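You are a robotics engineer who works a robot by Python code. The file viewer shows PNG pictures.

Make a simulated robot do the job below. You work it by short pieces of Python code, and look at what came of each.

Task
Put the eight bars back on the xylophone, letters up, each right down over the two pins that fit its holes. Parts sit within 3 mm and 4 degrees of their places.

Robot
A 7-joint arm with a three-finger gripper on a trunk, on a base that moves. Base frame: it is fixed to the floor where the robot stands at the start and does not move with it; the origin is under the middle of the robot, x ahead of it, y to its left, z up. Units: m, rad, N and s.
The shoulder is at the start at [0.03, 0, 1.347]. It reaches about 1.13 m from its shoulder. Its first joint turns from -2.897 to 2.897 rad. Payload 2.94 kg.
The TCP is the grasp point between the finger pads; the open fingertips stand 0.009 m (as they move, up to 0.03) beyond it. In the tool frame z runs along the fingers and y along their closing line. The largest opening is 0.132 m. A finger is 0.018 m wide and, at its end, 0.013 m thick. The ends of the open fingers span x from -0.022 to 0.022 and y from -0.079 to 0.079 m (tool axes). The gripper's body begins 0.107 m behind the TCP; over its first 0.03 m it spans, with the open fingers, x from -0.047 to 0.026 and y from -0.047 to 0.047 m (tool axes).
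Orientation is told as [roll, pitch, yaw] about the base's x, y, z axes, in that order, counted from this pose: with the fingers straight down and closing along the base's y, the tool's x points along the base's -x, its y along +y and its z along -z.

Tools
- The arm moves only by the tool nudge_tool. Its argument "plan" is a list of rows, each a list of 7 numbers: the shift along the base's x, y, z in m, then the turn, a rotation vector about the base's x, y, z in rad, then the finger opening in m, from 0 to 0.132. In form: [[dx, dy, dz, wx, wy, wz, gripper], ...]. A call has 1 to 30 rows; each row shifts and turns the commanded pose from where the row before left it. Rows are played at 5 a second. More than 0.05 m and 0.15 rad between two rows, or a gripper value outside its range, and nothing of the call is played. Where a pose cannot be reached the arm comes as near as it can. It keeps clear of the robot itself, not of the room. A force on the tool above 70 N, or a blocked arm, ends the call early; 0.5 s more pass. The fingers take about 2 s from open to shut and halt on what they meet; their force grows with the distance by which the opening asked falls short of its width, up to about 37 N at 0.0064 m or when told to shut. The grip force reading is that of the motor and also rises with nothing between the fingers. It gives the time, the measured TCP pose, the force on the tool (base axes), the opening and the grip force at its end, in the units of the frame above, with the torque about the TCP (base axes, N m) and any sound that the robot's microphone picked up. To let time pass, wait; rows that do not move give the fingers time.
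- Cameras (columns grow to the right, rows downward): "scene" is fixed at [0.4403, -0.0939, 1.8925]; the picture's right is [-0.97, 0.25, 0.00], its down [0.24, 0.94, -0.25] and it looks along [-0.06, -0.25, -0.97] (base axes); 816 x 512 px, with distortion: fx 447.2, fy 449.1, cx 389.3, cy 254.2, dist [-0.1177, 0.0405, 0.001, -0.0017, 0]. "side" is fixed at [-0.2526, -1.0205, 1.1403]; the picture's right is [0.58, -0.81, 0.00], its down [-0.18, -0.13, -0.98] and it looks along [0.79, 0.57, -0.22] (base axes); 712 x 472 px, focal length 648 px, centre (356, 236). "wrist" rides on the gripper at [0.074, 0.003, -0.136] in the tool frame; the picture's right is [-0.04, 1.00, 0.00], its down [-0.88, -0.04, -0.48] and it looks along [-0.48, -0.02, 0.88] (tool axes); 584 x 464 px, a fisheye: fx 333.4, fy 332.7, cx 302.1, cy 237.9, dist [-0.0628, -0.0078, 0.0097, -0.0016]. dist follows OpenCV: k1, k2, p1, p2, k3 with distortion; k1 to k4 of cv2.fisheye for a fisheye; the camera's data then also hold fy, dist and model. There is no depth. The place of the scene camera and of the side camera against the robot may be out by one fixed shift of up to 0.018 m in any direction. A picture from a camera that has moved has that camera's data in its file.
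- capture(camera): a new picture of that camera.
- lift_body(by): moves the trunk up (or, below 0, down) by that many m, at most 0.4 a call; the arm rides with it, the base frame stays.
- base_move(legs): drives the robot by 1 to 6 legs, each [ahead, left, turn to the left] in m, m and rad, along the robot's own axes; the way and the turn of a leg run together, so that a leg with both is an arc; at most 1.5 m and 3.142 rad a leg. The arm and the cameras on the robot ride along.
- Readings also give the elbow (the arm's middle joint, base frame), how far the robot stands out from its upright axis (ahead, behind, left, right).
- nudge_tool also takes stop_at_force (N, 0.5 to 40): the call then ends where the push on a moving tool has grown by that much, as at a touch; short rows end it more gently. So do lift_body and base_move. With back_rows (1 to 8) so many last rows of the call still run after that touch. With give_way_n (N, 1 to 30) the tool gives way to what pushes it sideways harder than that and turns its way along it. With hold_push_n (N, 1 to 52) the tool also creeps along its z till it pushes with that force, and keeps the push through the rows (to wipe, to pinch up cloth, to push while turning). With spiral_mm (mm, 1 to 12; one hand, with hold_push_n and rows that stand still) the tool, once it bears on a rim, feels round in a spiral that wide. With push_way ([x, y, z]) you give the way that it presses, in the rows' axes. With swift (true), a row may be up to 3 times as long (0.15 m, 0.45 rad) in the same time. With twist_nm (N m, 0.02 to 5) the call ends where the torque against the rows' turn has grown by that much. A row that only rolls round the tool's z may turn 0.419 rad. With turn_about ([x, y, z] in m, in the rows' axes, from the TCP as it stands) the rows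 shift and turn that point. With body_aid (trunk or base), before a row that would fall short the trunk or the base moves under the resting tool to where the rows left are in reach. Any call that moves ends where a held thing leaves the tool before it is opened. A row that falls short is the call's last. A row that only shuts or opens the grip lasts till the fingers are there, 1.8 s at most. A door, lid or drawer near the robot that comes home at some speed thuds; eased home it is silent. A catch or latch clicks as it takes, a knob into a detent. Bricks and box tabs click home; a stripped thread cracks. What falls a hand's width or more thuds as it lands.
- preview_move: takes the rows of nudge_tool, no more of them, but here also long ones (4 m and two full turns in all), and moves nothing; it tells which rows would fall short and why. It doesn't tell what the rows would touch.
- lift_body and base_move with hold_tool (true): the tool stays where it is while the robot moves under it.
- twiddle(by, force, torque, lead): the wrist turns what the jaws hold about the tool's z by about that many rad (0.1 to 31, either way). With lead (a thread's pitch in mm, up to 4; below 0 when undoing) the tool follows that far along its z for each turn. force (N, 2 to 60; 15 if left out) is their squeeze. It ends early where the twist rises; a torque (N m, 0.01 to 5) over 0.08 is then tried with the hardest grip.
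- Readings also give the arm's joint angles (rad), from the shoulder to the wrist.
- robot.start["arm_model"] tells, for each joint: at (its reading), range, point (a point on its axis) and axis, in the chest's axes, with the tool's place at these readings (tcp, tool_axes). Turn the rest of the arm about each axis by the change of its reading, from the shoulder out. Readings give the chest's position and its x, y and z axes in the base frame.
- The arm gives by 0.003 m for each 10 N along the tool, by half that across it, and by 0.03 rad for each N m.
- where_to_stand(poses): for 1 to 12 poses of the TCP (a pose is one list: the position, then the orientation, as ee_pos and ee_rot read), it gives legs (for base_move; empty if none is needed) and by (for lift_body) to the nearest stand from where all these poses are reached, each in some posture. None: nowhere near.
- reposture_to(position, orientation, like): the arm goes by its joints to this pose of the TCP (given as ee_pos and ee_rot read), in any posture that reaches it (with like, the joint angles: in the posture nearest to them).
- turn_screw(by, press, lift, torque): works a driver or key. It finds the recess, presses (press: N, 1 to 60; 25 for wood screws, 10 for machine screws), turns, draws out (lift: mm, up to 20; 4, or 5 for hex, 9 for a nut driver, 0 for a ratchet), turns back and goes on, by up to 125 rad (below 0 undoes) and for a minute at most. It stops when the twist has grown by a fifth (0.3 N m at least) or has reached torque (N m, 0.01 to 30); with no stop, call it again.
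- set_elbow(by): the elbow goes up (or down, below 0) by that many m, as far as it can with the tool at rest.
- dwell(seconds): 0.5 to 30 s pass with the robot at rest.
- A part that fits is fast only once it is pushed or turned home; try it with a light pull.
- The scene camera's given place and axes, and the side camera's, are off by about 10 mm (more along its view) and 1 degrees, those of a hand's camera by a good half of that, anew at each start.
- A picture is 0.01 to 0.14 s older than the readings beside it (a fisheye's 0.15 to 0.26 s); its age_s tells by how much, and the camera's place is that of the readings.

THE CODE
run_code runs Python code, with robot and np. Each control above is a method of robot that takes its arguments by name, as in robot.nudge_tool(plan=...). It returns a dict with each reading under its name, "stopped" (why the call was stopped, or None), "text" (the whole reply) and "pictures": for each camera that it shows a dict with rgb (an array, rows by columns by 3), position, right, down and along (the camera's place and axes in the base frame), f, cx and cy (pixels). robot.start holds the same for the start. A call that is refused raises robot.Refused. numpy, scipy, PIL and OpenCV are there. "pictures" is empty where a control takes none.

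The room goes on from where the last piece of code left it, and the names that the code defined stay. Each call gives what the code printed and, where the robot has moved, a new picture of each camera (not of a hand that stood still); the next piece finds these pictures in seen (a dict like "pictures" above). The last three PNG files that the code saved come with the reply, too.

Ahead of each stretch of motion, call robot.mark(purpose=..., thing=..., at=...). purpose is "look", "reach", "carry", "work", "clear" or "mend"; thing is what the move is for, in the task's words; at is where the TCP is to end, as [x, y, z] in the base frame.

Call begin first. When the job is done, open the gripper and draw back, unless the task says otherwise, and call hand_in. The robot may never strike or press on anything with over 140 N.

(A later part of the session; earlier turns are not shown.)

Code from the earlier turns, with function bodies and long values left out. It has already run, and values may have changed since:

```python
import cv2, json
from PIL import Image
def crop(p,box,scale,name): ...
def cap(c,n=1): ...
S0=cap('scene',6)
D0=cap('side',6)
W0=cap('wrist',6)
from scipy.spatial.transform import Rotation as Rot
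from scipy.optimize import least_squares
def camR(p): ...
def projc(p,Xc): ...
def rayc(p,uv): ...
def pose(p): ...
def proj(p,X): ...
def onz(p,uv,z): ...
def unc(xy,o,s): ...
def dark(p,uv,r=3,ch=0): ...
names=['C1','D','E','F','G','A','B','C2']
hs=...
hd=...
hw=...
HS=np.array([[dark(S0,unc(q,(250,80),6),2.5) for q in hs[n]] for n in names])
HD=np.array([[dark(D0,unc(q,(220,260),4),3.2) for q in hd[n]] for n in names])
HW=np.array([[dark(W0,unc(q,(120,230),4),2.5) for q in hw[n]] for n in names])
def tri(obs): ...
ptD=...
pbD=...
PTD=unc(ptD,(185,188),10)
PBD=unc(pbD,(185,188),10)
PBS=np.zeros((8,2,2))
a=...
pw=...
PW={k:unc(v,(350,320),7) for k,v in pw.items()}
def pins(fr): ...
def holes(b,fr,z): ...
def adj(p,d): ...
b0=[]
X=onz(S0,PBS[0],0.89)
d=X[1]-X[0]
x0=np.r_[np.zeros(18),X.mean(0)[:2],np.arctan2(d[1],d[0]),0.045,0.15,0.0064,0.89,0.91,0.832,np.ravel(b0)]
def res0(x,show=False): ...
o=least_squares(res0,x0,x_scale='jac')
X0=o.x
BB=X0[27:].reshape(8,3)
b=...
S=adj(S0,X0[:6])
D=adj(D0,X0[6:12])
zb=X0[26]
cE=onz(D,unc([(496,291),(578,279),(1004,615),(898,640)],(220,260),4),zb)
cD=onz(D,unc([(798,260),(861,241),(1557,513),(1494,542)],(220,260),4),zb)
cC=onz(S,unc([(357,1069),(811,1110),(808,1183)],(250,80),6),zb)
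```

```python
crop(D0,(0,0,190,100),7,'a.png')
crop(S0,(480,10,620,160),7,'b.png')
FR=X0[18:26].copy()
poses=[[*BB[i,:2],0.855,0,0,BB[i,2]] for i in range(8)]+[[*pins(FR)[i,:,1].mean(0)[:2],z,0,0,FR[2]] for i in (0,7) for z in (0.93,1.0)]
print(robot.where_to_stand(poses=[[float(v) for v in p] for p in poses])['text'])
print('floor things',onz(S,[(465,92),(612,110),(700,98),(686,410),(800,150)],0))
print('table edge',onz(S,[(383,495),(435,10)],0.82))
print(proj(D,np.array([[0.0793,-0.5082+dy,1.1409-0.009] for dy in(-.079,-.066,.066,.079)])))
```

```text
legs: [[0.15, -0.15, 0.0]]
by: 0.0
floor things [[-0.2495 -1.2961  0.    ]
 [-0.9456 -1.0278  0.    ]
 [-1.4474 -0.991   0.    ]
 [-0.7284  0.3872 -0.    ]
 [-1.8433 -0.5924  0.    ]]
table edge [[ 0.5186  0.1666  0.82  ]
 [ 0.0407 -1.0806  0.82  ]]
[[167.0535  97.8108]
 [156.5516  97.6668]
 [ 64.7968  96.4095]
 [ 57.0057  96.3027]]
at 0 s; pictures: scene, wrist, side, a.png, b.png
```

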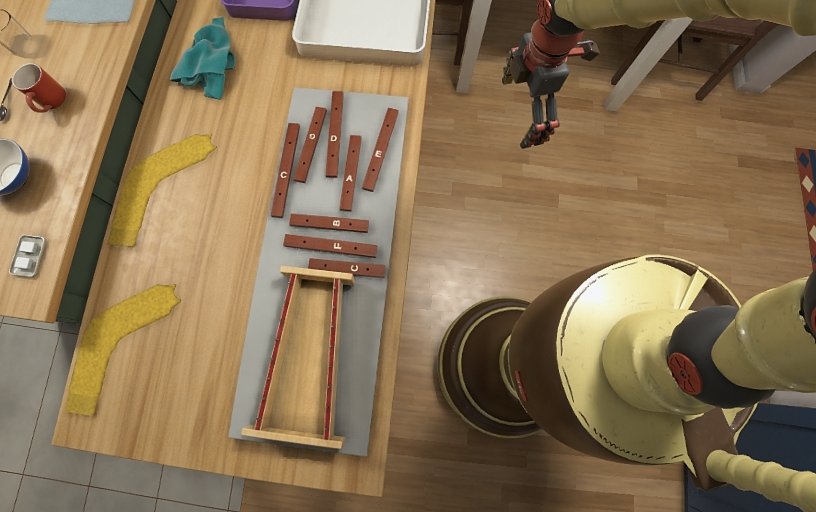

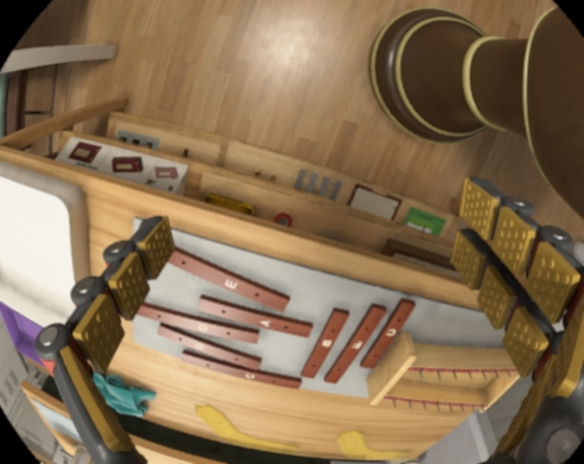

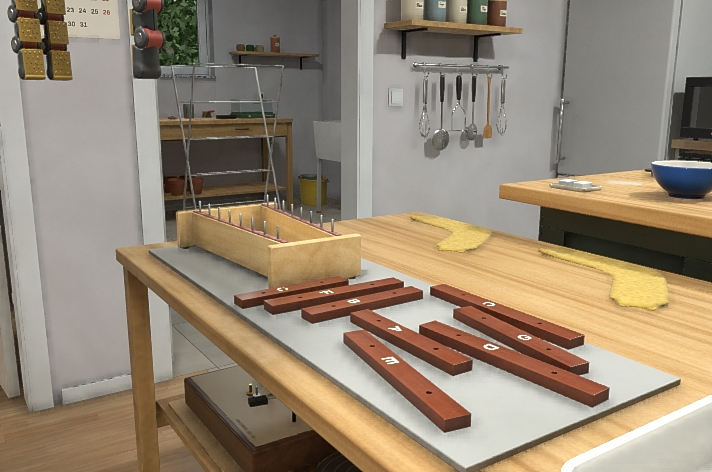

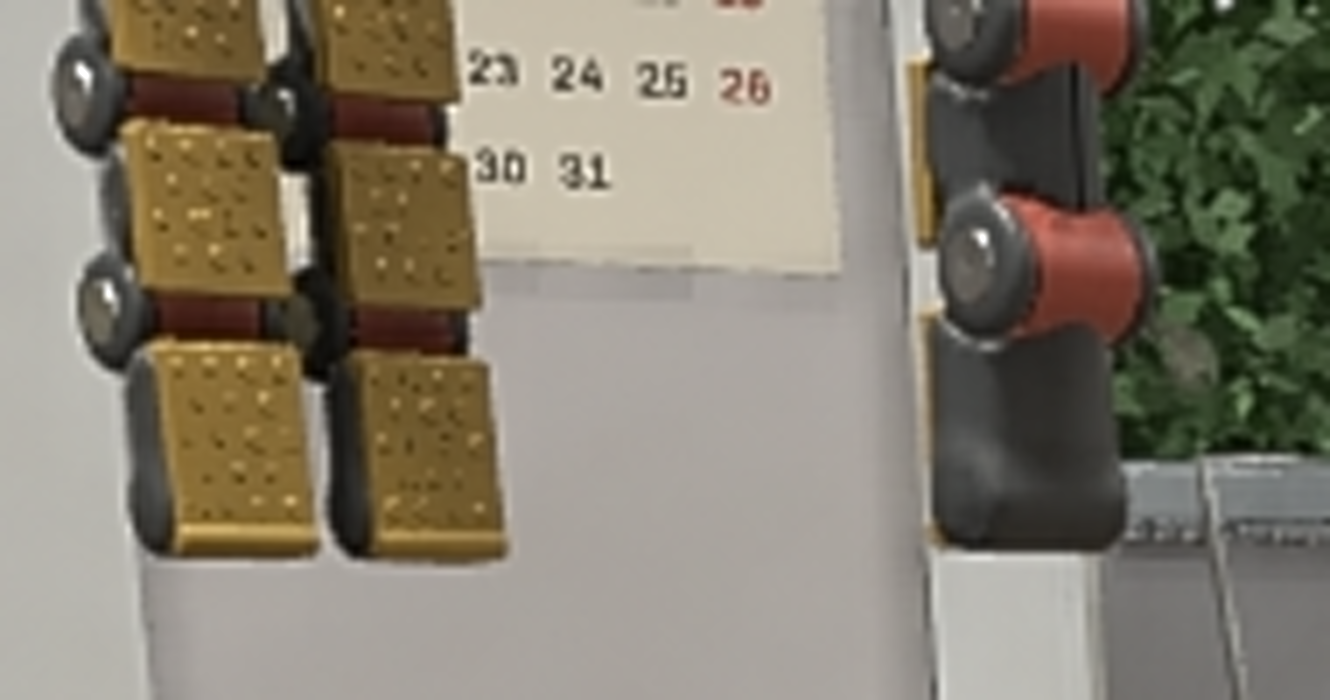

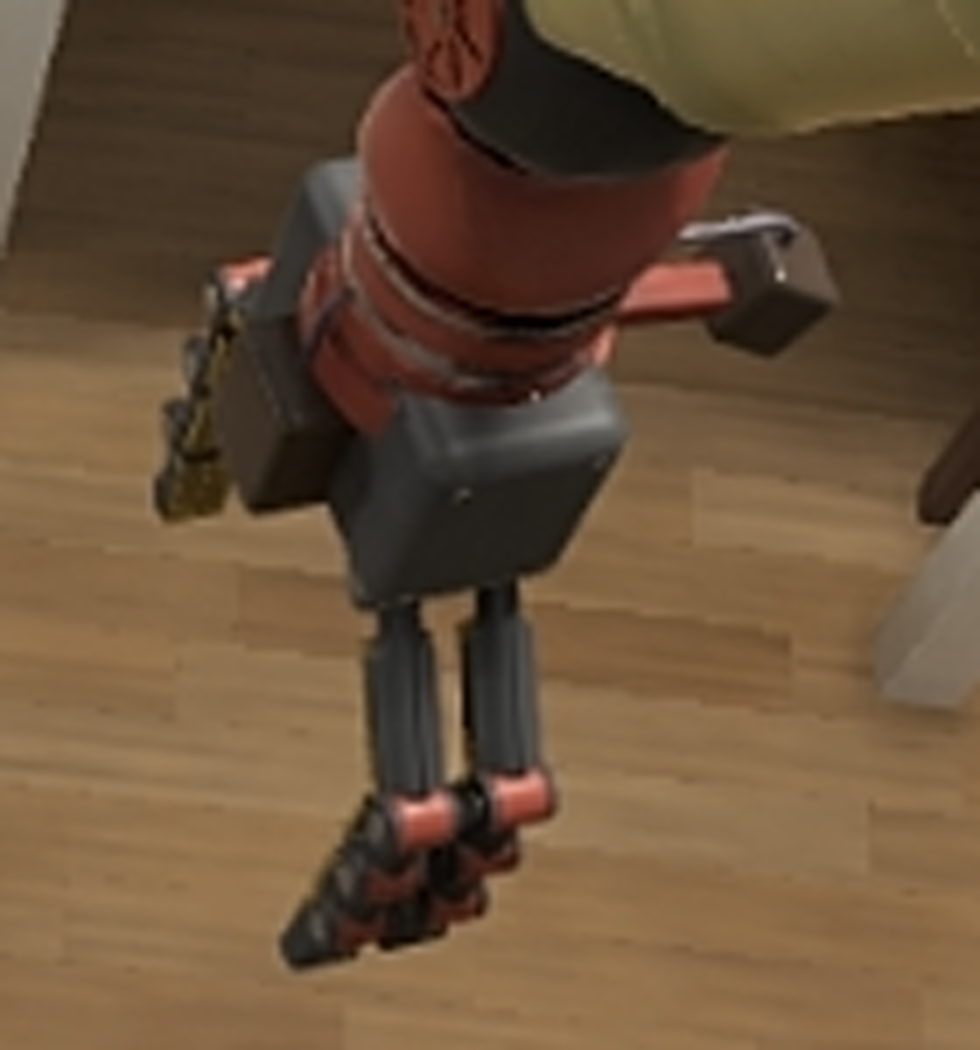

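```python
R0=np.diag([-1.,1,-1])
def toolR(rpy): return Rot.from_euler('xyz',rpy).as_matrix()@R0
LAST=robot.start
def rep(r):
    global LAST; LAST=r
    print({k:r.get(k) for k in('stopped','time_s','ee_pos','ee_rot','ft_force','wrist_torque','gripper_width','grip_force')})
    ex=[l for l in r['text'].split('\n') if l.split(':')[0] not in ('time_s','ee_pos','ee_rot','ft_force','wrist_torque','gripper_width','grip_force','elbow','stands out','chest axes','robot x, y, heading','chest position')]
    print(' | '.join(ex)); return r
V={}
def snap(tag,n=4):
    v={c:cap(c,n) for c in('wrist','side','scene')}
    v['pos']=np.array(LAST['ee_pos']);v['rot']=np.array(LAST['ee_rot']);v['w']=LAST['gripper_width'];v['q']=LAST['joint angles'];V[tag]=v;return v
V['start']=dict(wrist=W0,side=D0,scene=S0,pos=np.array(LAST['ee_pos']),rot=np.array(LAST['ee_rot']),w=.132)
robot.mark(purpose='reach',thing='bar E',at=[0.319,-0.657,0.857])
r=rep(robot.base_move(legs=[[0.02,-0.21,0.0]]));print(r['robot x, y, heading'],r['chest position'])
v=snap('base')
```

```text
{'stopped': None, 'time_s': 2.5, 'ee_pos': [0.0966, -0.7138, 1.1418], 'ee_rot': [0.002, 0.002, -0.006], 'ft_force': [-0.9, -0.5, -0.1], 'wrist_torque': [-0.01, 0.03, -0.02], 'gripper_width': 0.1321, 'grip_force': 0.0}
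joint angles: [1.475, 0.154, 0.572, 1.735, -0.002, 0.679, -1.473] | trunk travel left (down, up): [-0.411, 0.129]
[0.0205, -0.202, -0.005] [0.0202, -0.21, 1.3459]
at 3 s; pictures: scene, wrist, side
```

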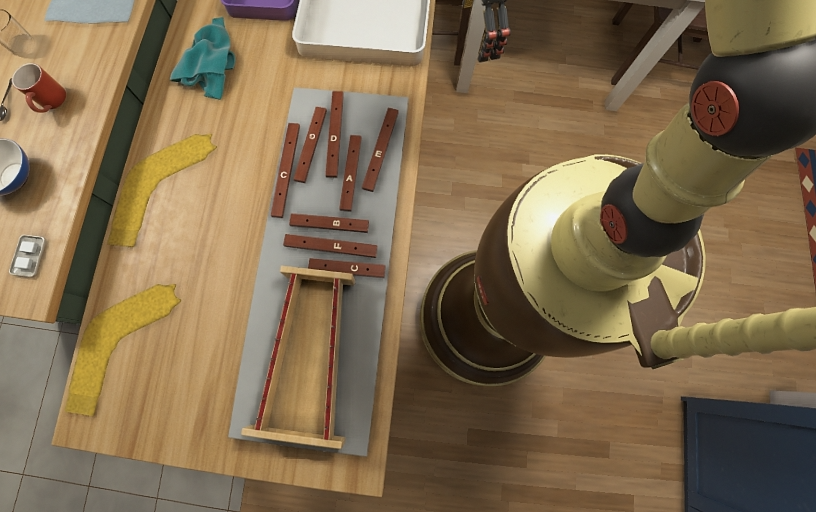

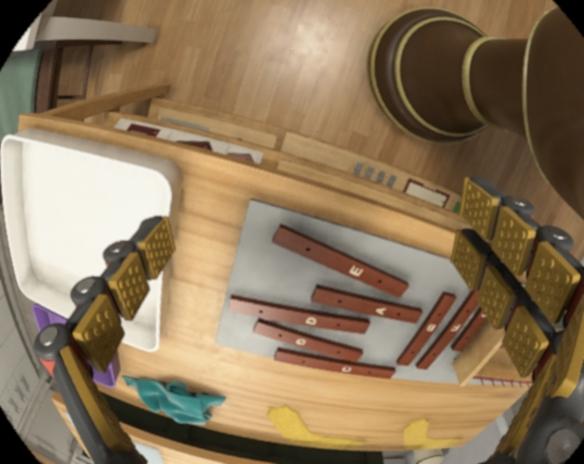

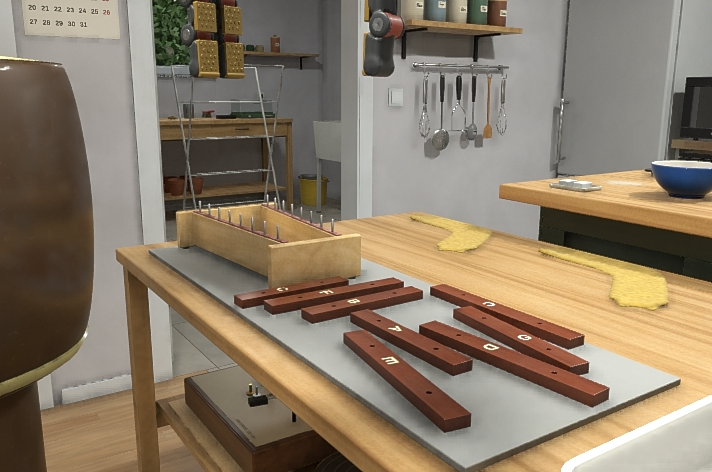

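```python
from scipy.interpolate import BSpline
def cur(): return np.array(LAST['ee_pos']),Rot.from_euler('xyz',LAST['ee_rot'])
def smooth(t): t=np.clip(t,0,1); return t*t*(3-2*t)
def trap(t,a=.25):
    t=np.clip(t,0,1);v=1/(1-a)
    return np.where(t<a,v*t*t/(2*a),np.where(t>1-a,1-v*(1-t)**2/(2*a),v*(t-a/2)))
def plan(pts,rpy,g,rotwin=(0,1),nmin=3,vmax=.046,g0=None,gfrom=0.,start=None):
    p0,r0=cur() if start is None else start
    C=np.array([p0]+list(pts),float);k=min(2,len(C)-1)
    kn=np.r_[np.zeros(k),np.linspace(0,1,len(C)-k+1),np.ones(k)];Q=BSpline(kn,C,k)(np.linspace(0,1,600))
    L=np.r_[0,np.cumsum(np.linalg.norm(np.diff(Q,axis=0),axis=1))]
    w=(Rot.from_euler('xyz',rpy)*r0.inv()).as_rotvec()
    for n in range(nmin,31):
        t=np.linspace(0,1,n+1);s=trap(t)*L[-1];Pp=np.stack([np.interp(s,L,Q[:,i]) for i in range(3)],1)
        f=trap((t-rotwin[0])/(rotwin[1]-rotwin[0]),.15);dP=np.diff(Pp,axis=0);dW=np.diff(f)[:,None]*w
        if np.linalg.norm(dP,axis=1).max()<=vmax and np.linalg.norm(dW,axis=1).max()<=.145:break
    else: raise ValueError('too long')
    G=[g if (g0 is None or t[i+1]>=gfrom) else g0 for i in range(n)]
    return [[*map(float,a),*map(float,b),float(c)] for a,b,c in zip(dP,dW,G)]
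pl=plan([[0.319,-0.657,1.06],[0.319,-0.657,0.915]],[0,0,BB[2,2]],0.048)
pv=robot.preview_move(plan=pl);print(len(pl),pv['text'])
print(robot.where_to_stand(poses=[[float(v) for v in p] for p in poses])['text'])
```

```text
17 every row is in reach
legs: [[0.0, -0.075, 0.0]]
by: 0.0
at 3 s; pictures: scene, wrist, side
```

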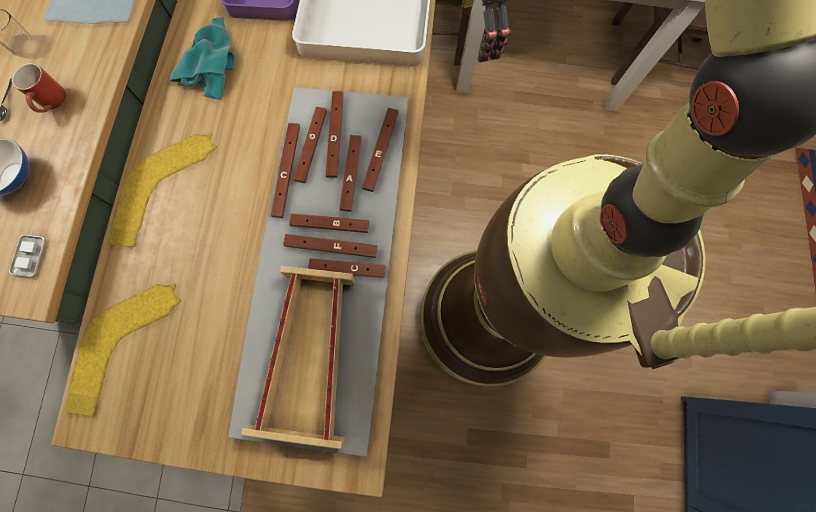

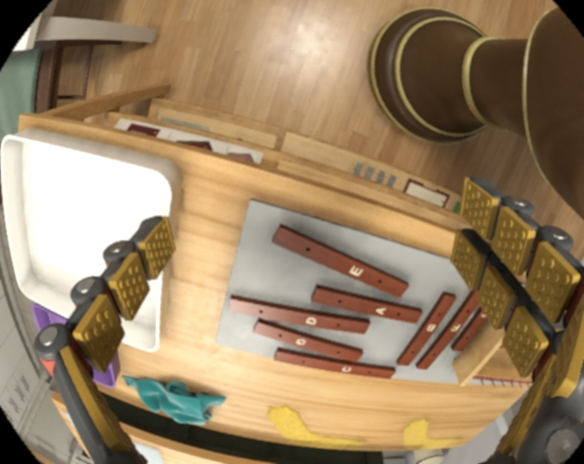

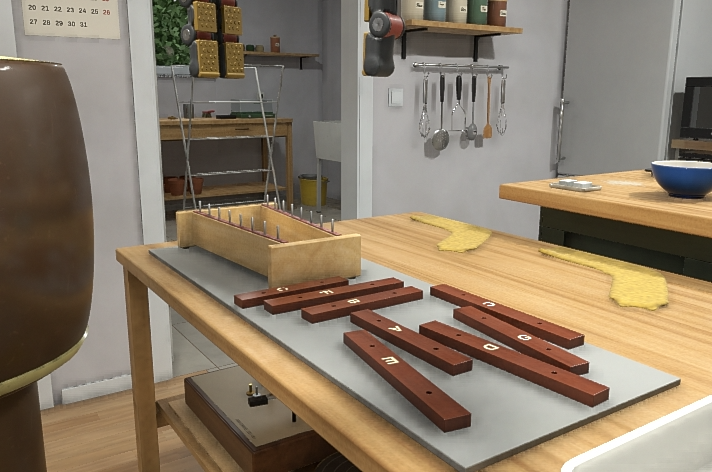

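```python
p0,r0=cur()
for n,p in zip(names+['p0','p0h','p7','p7h'],poses):
    w=(Rot.from_euler('xyz',p[3:])*r0.inv()).as_rotvec()
    d=np.array(p[:3])-p0
    print(n,robot.preview_move(plan=[[*map(float,d+[0,0,.1]),*map(float,w),.05],[0,0,-.1,0,0,0,.05]])['text'],'|',robot.where_to_stand(poses=[[float(v) for v in p]])['text'].replace('\n',' '))
```

```text
C1 every row is in reach | legs: [[0.075, 0.0, 0.0]] by: 0.0
D every row is in reach | legs: [] by: 0.0
E every row is in reach | legs: [] by: 0.0
F every row is in reach | legs: [] by: 0.0
G every row is in reach | legs: [] by: -0.1
A every row is in reach | legs: [] by: 0.0
B every row is in reach | legs: [] by: 0.0
C2 every row is in reach | legs: [] by: 0.0
p0 every row is in reach | legs: [] by: 0.0
p0h every row is in reach | legs: [] by: 0.0
p7 every row is in reach | legs: [] by: 0.0
p7h every row is in reach | legs: [] by: 0.0
at 3 s; pictures: scene, wrist, side
```

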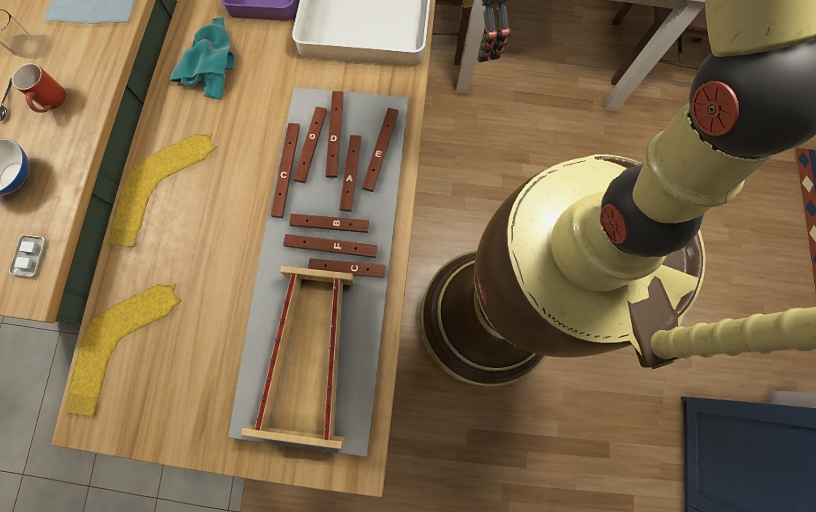

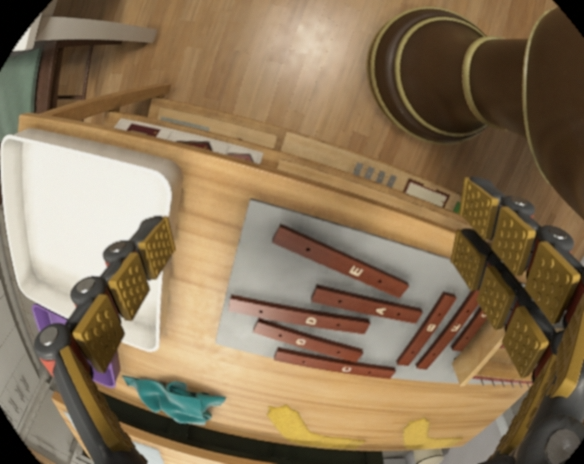

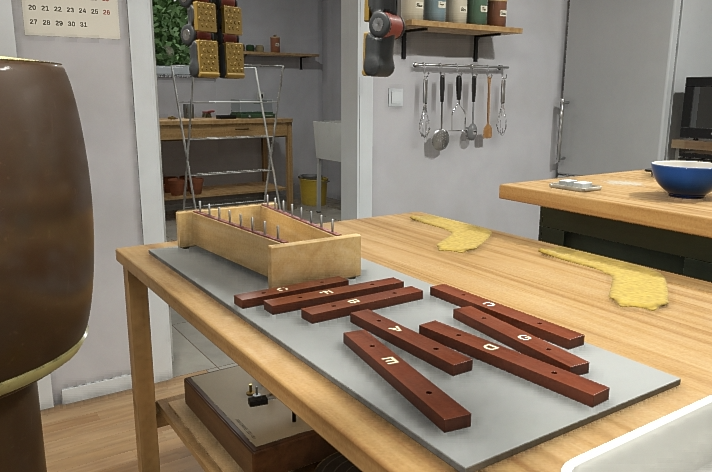

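```python
robot.mark(purpose='reach',thing='bar E',at=[0.319,-0.657,0.857])
r=rep(robot.nudge_tool(plan=pl))
v=snap('hE')
crop(v['side'],(300,220,500,440),5,'a.png')
crop(v['wrist'],(0,0,584,464),2,'b.png')
```

```text
{'stopped': None, 'time_s': 7.2, 'ee_pos': [0.3187, -0.6553, 0.9172], 'ee_rot': [-0.005, 0.0, -2.095], 'ft_force': [0.1, 0.6, -0.2], 'wrist_torque': [0.01, 0.01, 0.0], 'gripper_width': 0.0476, 'grip_force': 0.0}
joint angles: [1.03, 0.55, 0.728, 1.524, 0.0, 0.34, 1.059] | joints allow a turn about the tool's z of: [1.92, -4.014] | trunk travel left (down, up): [-0.411, 0.129]
at 7 s; pictures: scene, wrist, side, a.png, b.png
```

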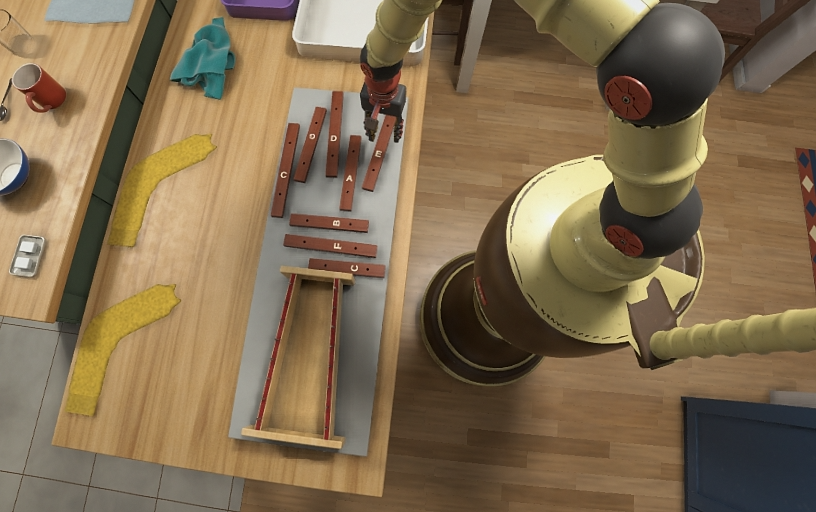

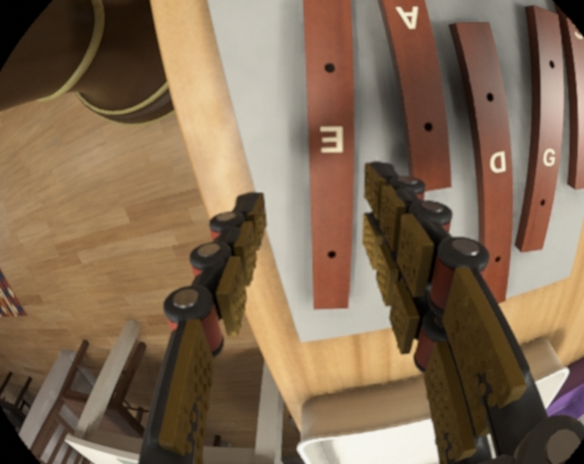

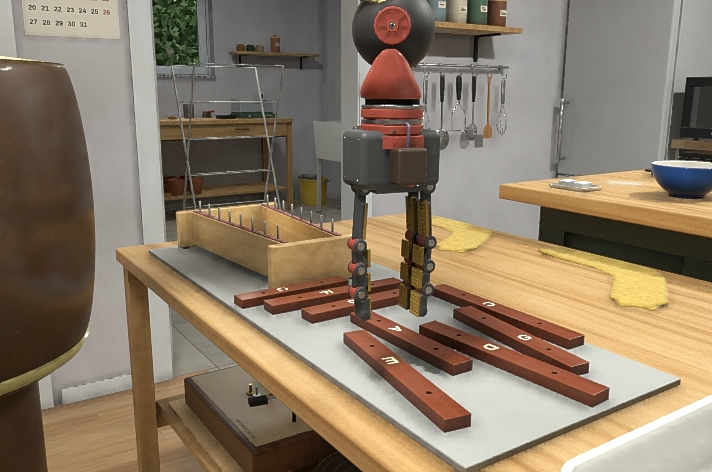

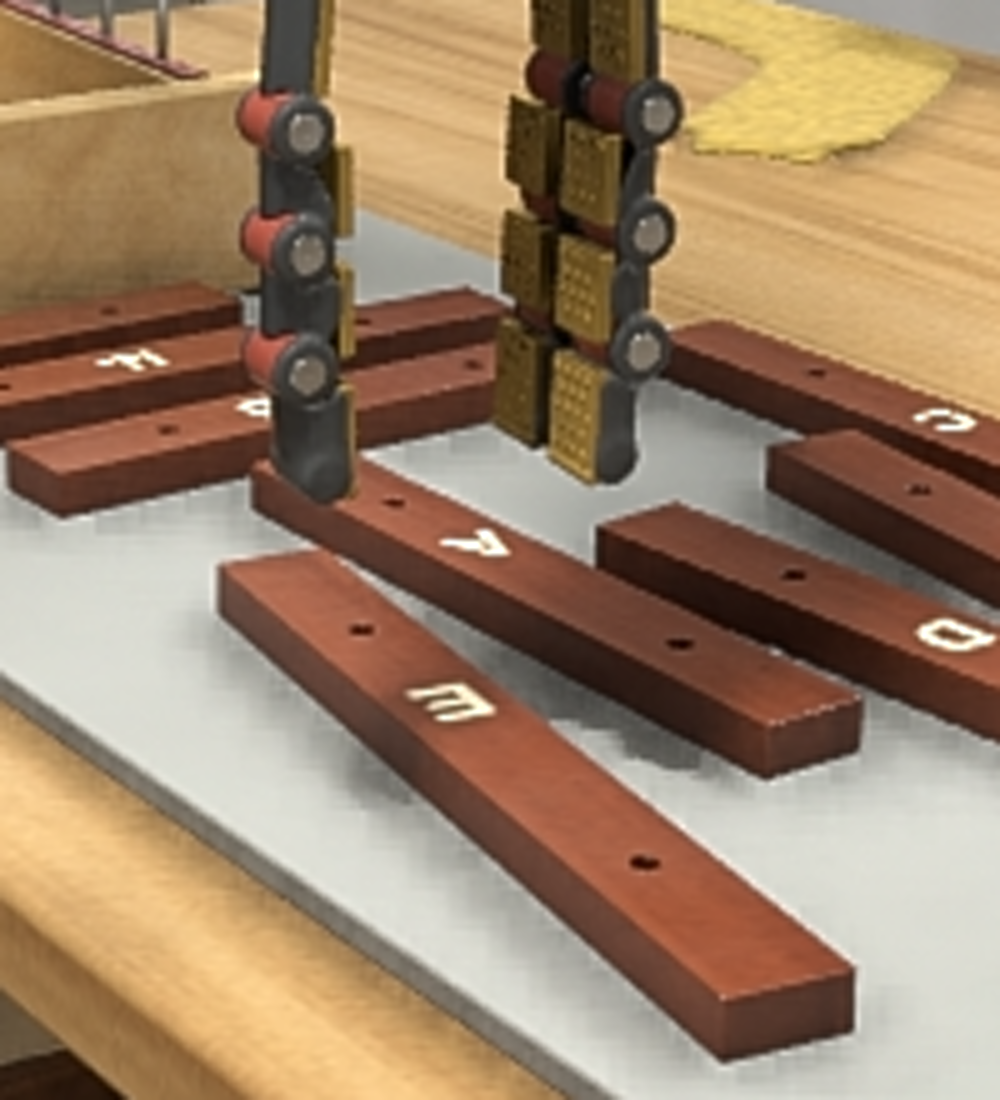

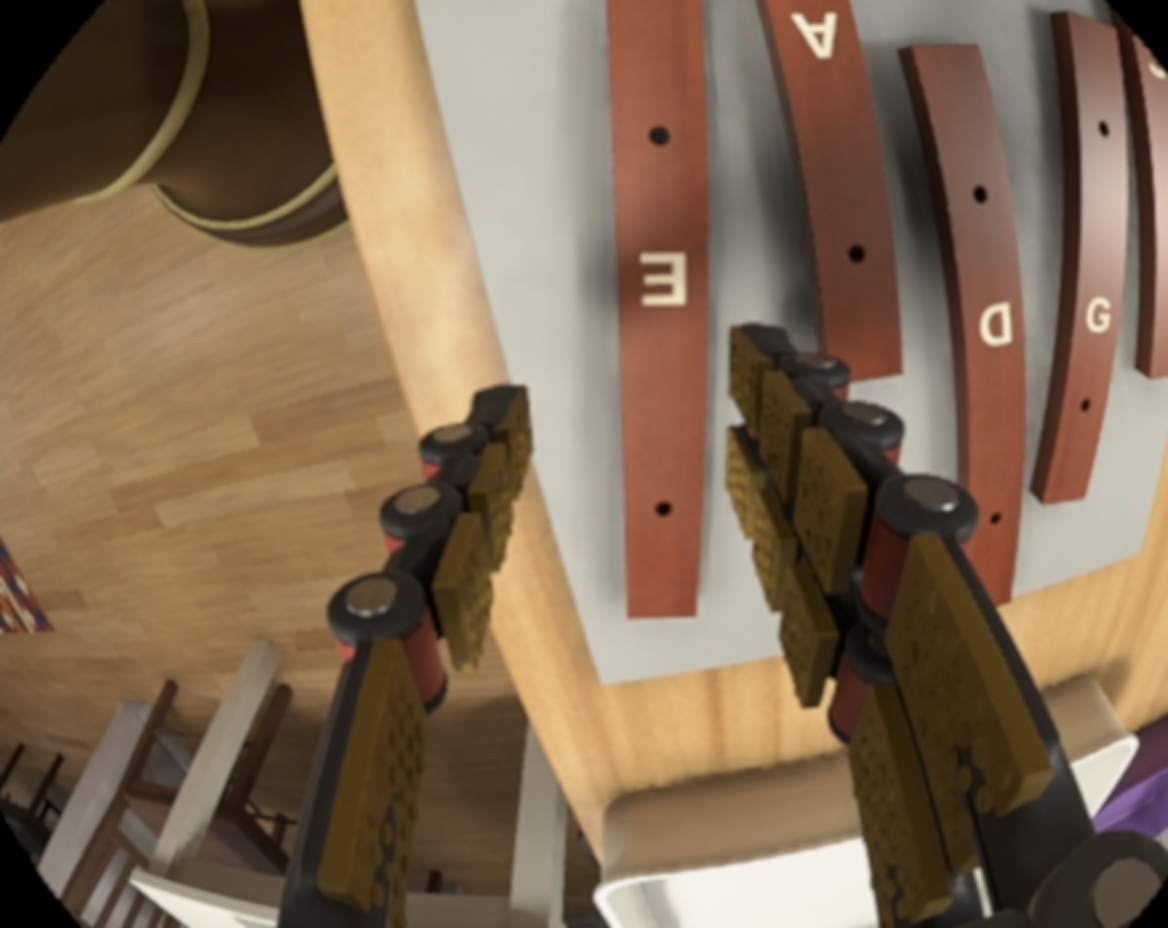

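```python
def tile(items,name,cols=4):
    ims=[]
    for p,c,h,s in items:
        im=cv2.copyMakeBorder(p['rgb'],100,100,100,100,cv2.BORDER_CONSTANT);x,y=int(c[0])-h+100,int(c[1])-h+100
        ims.append(cv2.resize(im[y:y+2*h,x:x+2*h],None,fx=s,fy=s,interpolation=cv2.INTER_CUBIC))
    while len(ims)%cols: ims.append(ims[0]*0)
    Image.fromarray(np.vstack([np.hstack(ims[i:i+cols]) for i in range(0,len(ims),cols)])).save(name)
tile([(V['base']['wrist'],(160,240),50,6),(V['base']['wrist'],(470,220),50,6),(V['hE']['wrist'],(255,215),50,6),(V['hE']['wrist'],(375,205),50,6)],'a.png',2)
tile([(V['base']['side'],(218,55),30,10),(V['base']['side'],(380,50),30,10),(V['hE']['side'],(362,300),30,10),(V['hE']['side'],(415,300),30,10)],'b.png',2)
for k,v in V.items():
    Rt=toolR(v['rot']);print(k,Rt.T@(v['wrist']['position']-v['pos']),Rot.from_matrix(Rt.T@camR(v['wrist'])).as_rotvec())
```

```text
start [ 0.0752  0.005  -0.136 ] [-0.3829 -0.4022  1.5786]
base [ 0.0735  0.0037 -0.1367] [-0.383  -0.3999  1.5767]
hE [ 0.0728  0.003  -0.1365] [-0.3832 -0.3972  1.579 ]
at 7 s; pictures: a.png, b.png
```

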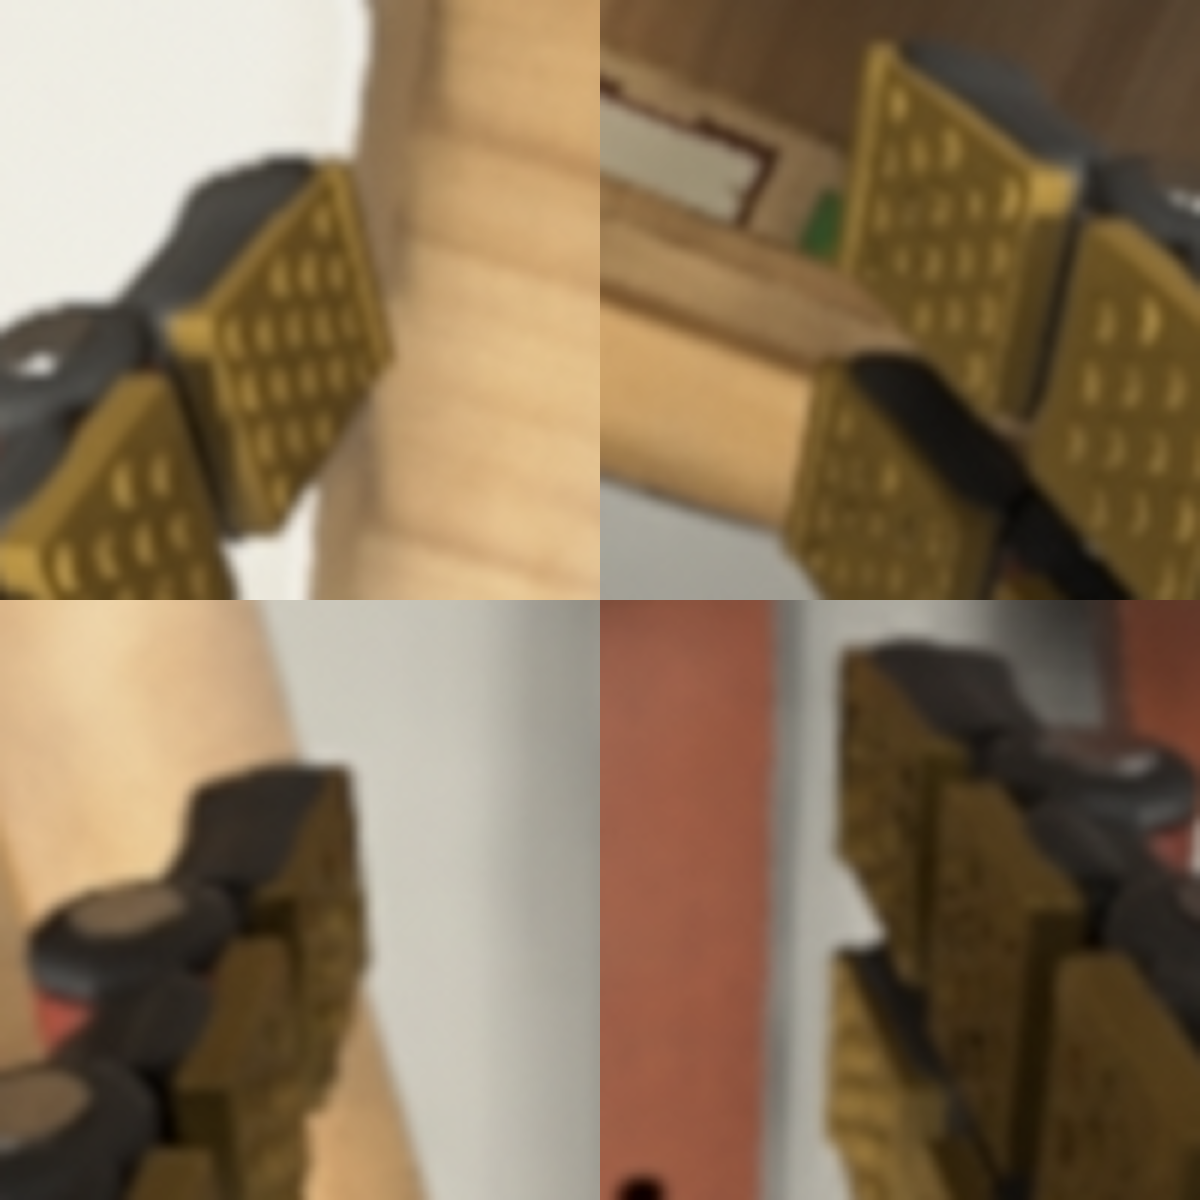

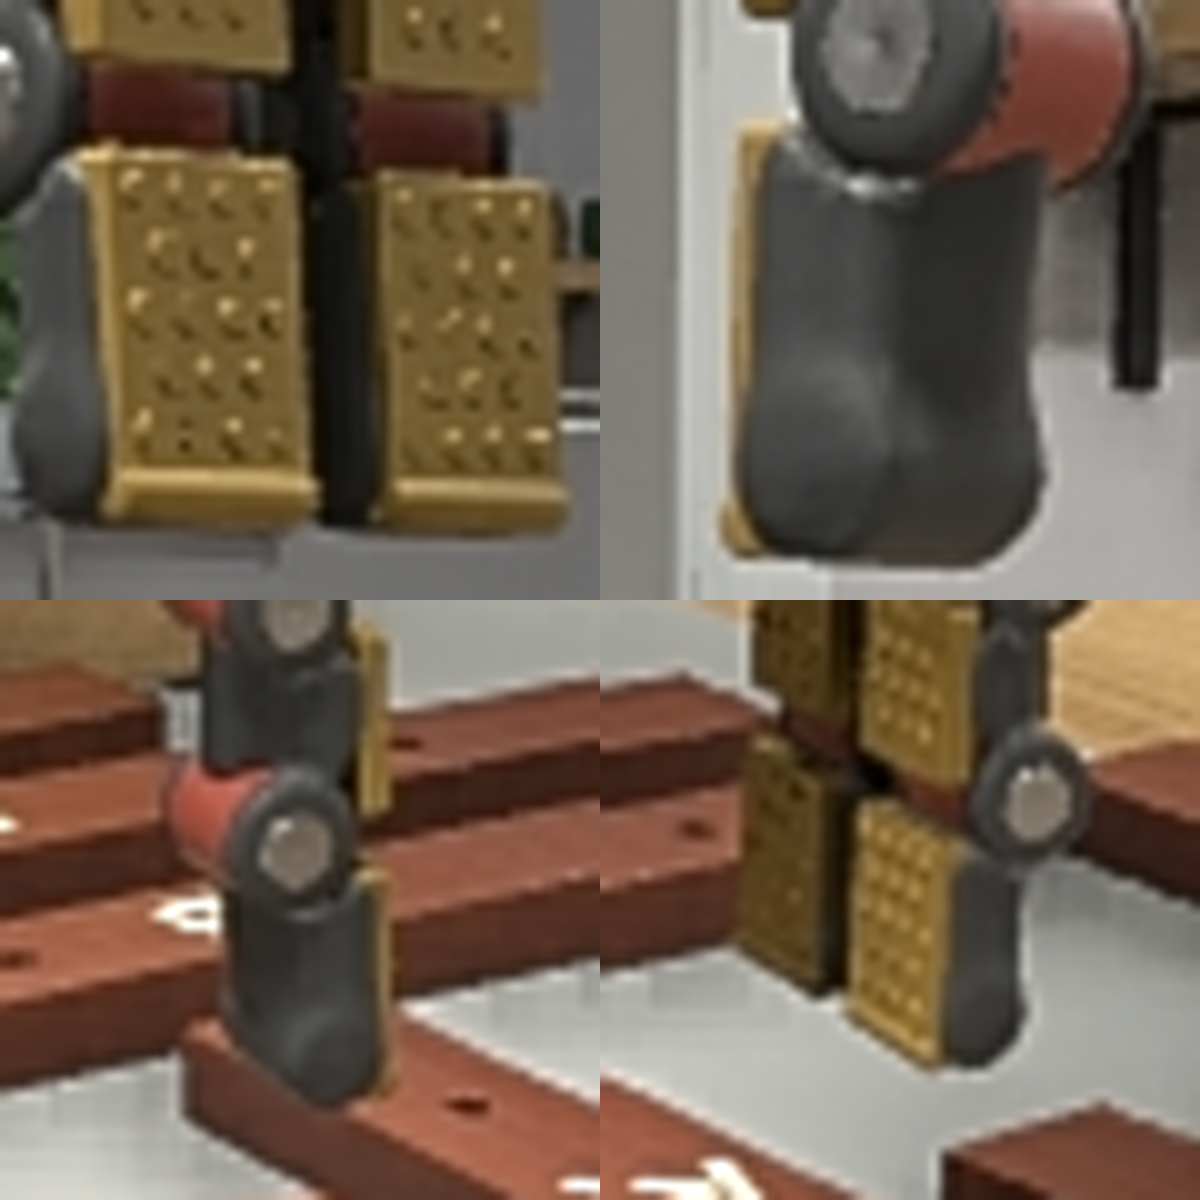

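```python
def nominal():
    ts=[toolR(v['rot']).T@(v['wrist']['position']-v['pos']) for v in V.values()];Rs=Rot.from_matrix([toolR(v['rot']).T@camR(v['wrist']) for v in V.values()])
    return np.clip(np.mean(ts,0),[.0735,.0025,-.1365],[.0745,.0035,-.1355]),Rs.mean().as_matrix()
tN,RN=nominal()
def toolpose(v):
    Rt=camR(v['wrist'])@RN.T; return Rt,v['wrist']['position']-Rt@tN
def wcam(v,he,dv=np.zeros(6)):
    Rt,t=toolpose(v);Rt=Rot.from_rotvec(dv[3:]).as_matrix()@Rt;t=t+dv[:3]
    q=dict(v['wrist']);q['R']=Rt@Rot.from_rotvec(he[3:]).as_matrix()@RN;q['t']=t+Rt@(tN+he[:3]);q['Rt']=Rt;q['tt']=t;return q
OBS={'start':{(i,j):HW[i,j] for i in range(8) for j in(0,1)}}
OBS['hE']={k:dark(V['hE']['wrist'],unc(q,(0,0),2),r) for k,q,r in[((2,0),(659,135),8),((2,1),(663,509),7),((5,1),(856,254),7),((1,0),(980,194),7),((1,1),(995,518),5),((4,1),(1103,128),5.5),((4,0),(1085,405),5)]}
H=holes(BB,FR,zb);Wb=wcam(V['base'],np.zeros(6));Wb=adj(V['base']['wrist'],X0[12:18])
def findhole(p,uv,r,sr):
    im=p['f32'][...,0];x0,y0=int(round(uv[0])),int(round(uv[1]))
    bh=cv2.morphologyEx(im,cv2.MORPH_BLACKHAT,cv2.getStructuringElement(cv2.MORPH_ELLIPSE,(2*int(r)+1,)*2));bh=cv2.GaussianBlur(bh,(0,0),r/3)
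    w=bh[y0-sr:y0+sr+1,x0-sr:x0+sr+1];a=np.unravel_index(w.argmax(),w.shape);return dark(p,(x0-sr+a[1],y0-sr+a[0]),r)
def overlay(p,box,s,pts,name,pts2=()):
    x0,y0,x1,y1=box;c=cv2.resize(p['rgb'][y0:y1,x0:x1],None,fx=s,fy=s,interpolation=cv2.INTER_CUBIC)
    for Q,col in((pts,(0,255,0)),(pts2,(0,200,255))):
        for q in Q:
            q=(np.array(q)-[x0,y0]+.5)*s-.5
            if np.all(np.abs(q)<5000): cv2.drawMarker(c,(int(round(q[0])),int(round(q[1]))),col,cv2.MARKER_CROSS,9,1)
    Image.fromarray(c).save(name)
overlay(Wb,(220,215,490,385),5,proj(Wb,H.reshape(-1,3)),'a.png')
```

```text
at 7 s; pictures: a.png
```

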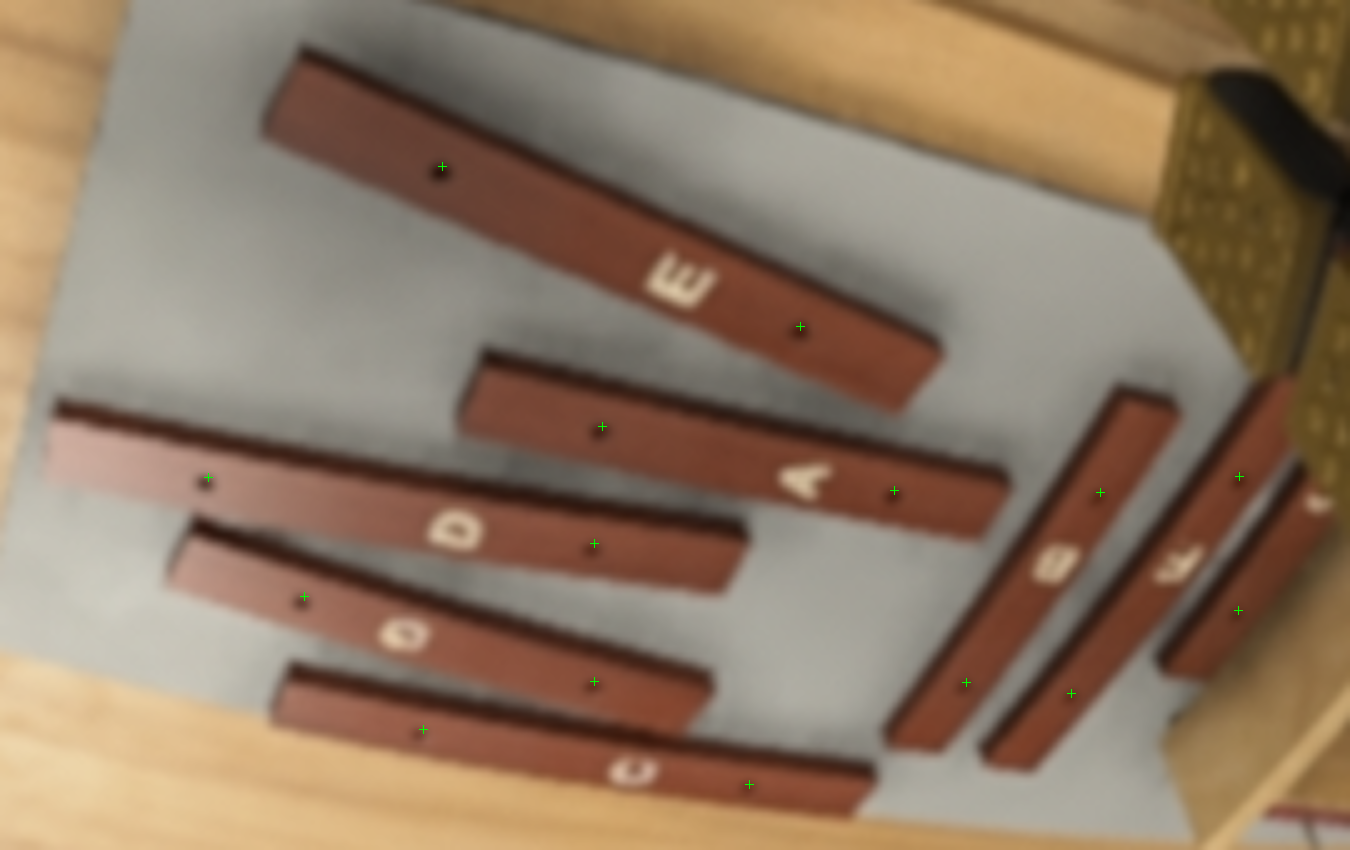

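```python
OBS['base']={(i,j):dark(Wb,proj(Wb,H[i,j])[0]+[-.2,.8],2.5) for i in (1,2,3,4,5,6) for j in (0,1)}
def tl(xy,c,h,s): return unc(np.array(xy)%(2*h*s),(c[0]-h,c[1]-h),s)
# fingertip corners: (view, camera, x, side, uv, zkey)
FT=[('base','wrist',.009,-1,tl((347,163),(160,240),50,6)),('base','wrist',-.009,-1,tl((393,357),(160,240),50,6)),
('base','wrist',.022,1,tl((872,44),(470,220),50,6)),('base','wrist',.004,1,tl((836,270),(470,220),50,6)),('base','wrist',-.004,1,tl((818,366),(470,220),50,6)),('base','wrist',-.022,1,tl((781,538),(470,220),50,6)),
('hE','wrist',.009,-1,tl((350,768),(255,215),50,6)),('hE','wrist',-.009,-1,tl((372,965),(255,215),50,6)),
('hE','wrist',.022,1,tl((841,651),(375,205),50,6)),('hE','wrist',.004,1,tl((835,856),(375,205),50,6)),('hE','wrist',-.004,1,tl((832,951),(375,205),50,6)),('hE','wrist',-.022,1,tl((826,1135),(375,205),50,6)),
('base','side',.022,1,tl((118,510),(218,55),30,10)),('base','side',.004,1,tl((318,512),(218,55),30,10)),('base','side',-.004,1,tl((390,513),(218,55),30,10)),('base','side',-.022,1,tl((571,514),(218,55),30,10)),('base','side',.009,-1,tl((722,535),(380,50),30,10)),
('hE','side',-.009,-1,tl((398,1088),(362,300),30,10)),('hE','side',.022,1,tl((735,945),(415,300),30,10)),('hE','side',-.004,1,tl((845,1015),(415,300),30,10)),('hE','side',-.022,1,tl((925,1068),(415,300),30,10)),
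('start','side',.022,1,unc((178,548),(0,0),7)),('start','side',-.022,1,unc((510,552),(0,0),7))]
PINOBS={'start':{(i,j,k):PW[i,j][k] for (i,j) in PW for k in (0,1)}}
def BA(keys,show=True):
    nv=len(keys)
    def res(x,show=False):
        S=adj(S0,x[:6]);D=adj(D0,x[6:12]);he=x[12:18];fr=x[18:26];H=holes(x[27:51].reshape(8,3),fr,x[26]);Pn=pins(fr);zt=x[51:53];lip=x[53:55];dv=x[55:].reshape(nv,6)
        Wc={k:wcam(V[k],he,dv[i]) for i,k in enumerate(keys)};Hf=H.reshape(-1,3)
        r={'hs':(proj(S,Hf)-HS.reshape(-1,2))/.12,'hd':(proj(D,Hf)-HD.reshape(-1,2))/.2,'ptd':(proj(D,Pn[:,:,1].reshape(-1,3))-PTD.reshape(-1,2))/.3,'pbd':(proj(D,Pn[:,:,0].reshape(-1,3))-PBD.reshape(-1,2))/.4,'pbs':(proj(S,Pn[:,:,0].reshape(-1,3))-PBS.reshape(-1,2))/.6}
        for k in keys:
            if OBS.get(k): r[k]=(proj(Wc[k],np.array([H[q] for q in OBS[k]]))-np.array(list(OBS[k].values())))/.15
            if PINOBS.get(k): r['p'+k]=(proj(Wc[k],np.array([Pn[q] for q in PINOBS[k]]))-np.array(list(PINOBS[k].values())))/.6
        f=[]
        for k,c,xx,sd,uv in FT:
            m=int(V[k]['w']<.1);X=Wc[k]['tt']+Wc[k]['Rt']@[xx,sd*(V[k]['w']/2-lip[m]),zt[m]];f.append((proj(Wc[k] if c=='wrist' else D,X)[0]-uv)/.7)
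        r['ft']=np.array(f)
        if show: print({k:float(np.sqrt((q**2).mean()).round(2)) for k,q in r.items()})
        sg=np.array([[.002]*3+[.003]*3 if k=='start' else [.0007]*3+[.002]*3 for k in keys])
        return np.r_[np.concatenate([q.ravel() for q in r.values()]),x[:3]/.015,x[3:6]/.012,x[6:9]/.015,x[9:12]/.012,x[12:15]/.004,x[15:18]/.007,(zt[0]-.008)/.001,(lip-.0005)/.001,(dv/sg).ravel()]
    o=least_squares(res,np.r_[X0,.008,.028,0,0,np.zeros(6*nv)],x_scale='jac');x=o.x;sd=np.sqrt(np.diag(np.linalg.inv(o.jac.T@o.jac)))
    if show:
        res(x,True);print(x[:18].reshape(3,6));print('sd he',sd[12:18]);print('frame',x[18:26],sd[18:26],'zbar',x[26],sd[26],'tips',x[51:55]);print(x[27:51].reshape(8,3));print(x[55:].reshape(nv,6))
    return x
X1=BA(['start','base','hE'])
```

```text
{'hs': 0.5, 'hd': 0.74, 'ptd': 0.5, 'pbd': 0.39, 'pbs': 0.4, 'start': 0.68, 'pstart': 0.53, 'base': 0.72, 'hE': 0.32, 'ft': 0.75}
[[-0.0007 -0.0005  0.0054 -0.0025 -0.0099 -0.0037]
 [ 0.0015  0.0012 -0.0157 -0.0029 -0.0031 -0.0024]
 [-0.0083 -0.0062  0.0155  0.0019 -0.0101  0.0035]]
sd he [0.0003 0.0003 0.0011 0.0014 0.0015 0.0018]
frame [ 0.6808 -0.0424 -0.3665  0.0433  0.1494  0.0063  0.8869  0.9106] [0.0021 0.0021 0.0025 0.0002 0.0004 0.     0.0012 0.0012] zbar 0.8227796281012835 0.0012687268047506864 tips [ 0.007   0.028  -0.0008 -0.0005]
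[[ 0.5893 -0.6705 -1.937 ]
 [ 0.4389 -0.7411 -1.8569]
 [ 0.329  -0.6626 -2.1037]
 [ 0.5184 -0.4328 -0.3847]
 [ 0.5091 -0.726   1.0981]
 [ 0.4228 -0.6156 -1.9297]
 [ 0.5086 -0.492  -0.3483]
 [ 0.491  -0.3663 -0.3484]]
[[ 0.0012  0.0002  0.0019  0.0001 -0.0001  0.0004]
 [ 0.0002 -0.      0.0004  0.0001  0.0015 -0.0002]
 [-0.0004 -0.     -0.0006 -0.0012  0.0018  0.0003]]
at 7 s; pictures: none, as the robot has not moved
```

```python
XB=X1;HE=XB[12:18];BB=XB[27:51].reshape(8,3);FR=XB[18:26];zb=XB[26];S=adj(S0,XB[:6]);D=adj(D0,XB[6:12])
for k,v in V.items():
    Rt,t=toolpose(v);print(k,t,v['pos'],Rot.from_matrix(Rt@R0).as_euler('xyz'),v['rot'])
def cur():
    Rt,t=toolpose({'wrist':robot.capture(camera='wrist')['pictures']['wrist']});return t,Rot.from_matrix(Rt@R0)
def show():
    t,r=cur();print('cam-derived',t,r.as_euler('xyz'))
b=BB[2];tg=[b[0],b[1],0.844]
robot.mark(purpose='reach',thing='bar E',at=[float(q) for q in tg])
r=rep(robot.nudge_tool(plan=plan([[b[0],b[1],0.885],tg],[0,0,b[2]],0.048,nmin=5)));show()
v=snap('gE')
crop(v['side'],(320,280,500,440),6,'a.png')
```

```text
start [ 0.0781 -0.507   1.1406] [ 0.0793 -0.5082  1.1409] [ 0.0016  0.0016 -0.0001] [0.003 0.003 0.001]
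base [ 0.097  -0.7135  1.1421] [ 0.0966 -0.7138  1.1418] [ 0.0015  0.0019 -0.0047] [ 0.002  0.002 -0.006]
hE [ 0.318  -0.6559  0.9172] [ 0.3187 -0.6553  0.9172] [-0.0031  0.0015 -2.0952] [-0.005  0.    -2.095]
{'stopped': None, 'time_s': 8.7, 'ee_pos': [0.3286, -0.6597, 0.8433], 'ee_rot': [0.004, -0.005, -2.105], 'ft_force': [0.0, 0.6, 0.4], 'wrist_torque': [0.01, -0.01, 0.0], 'gripper_width': 0.0476, 'grip_force': 0.1}
joint angles: [1.016, 0.714, 0.744, 1.401, -0.003, 0.272, 1.087] | joints allow a turn about the tool's z of: [1.92, -4.014] | trunk travel left (down, up): [-0.411, 0.129]
cam-derived [ 0.328  -0.66    0.8435] [ 0.0004 -0.0035 -2.1024]
at 9 s; pictures: scene, wrist, side, a.png
```

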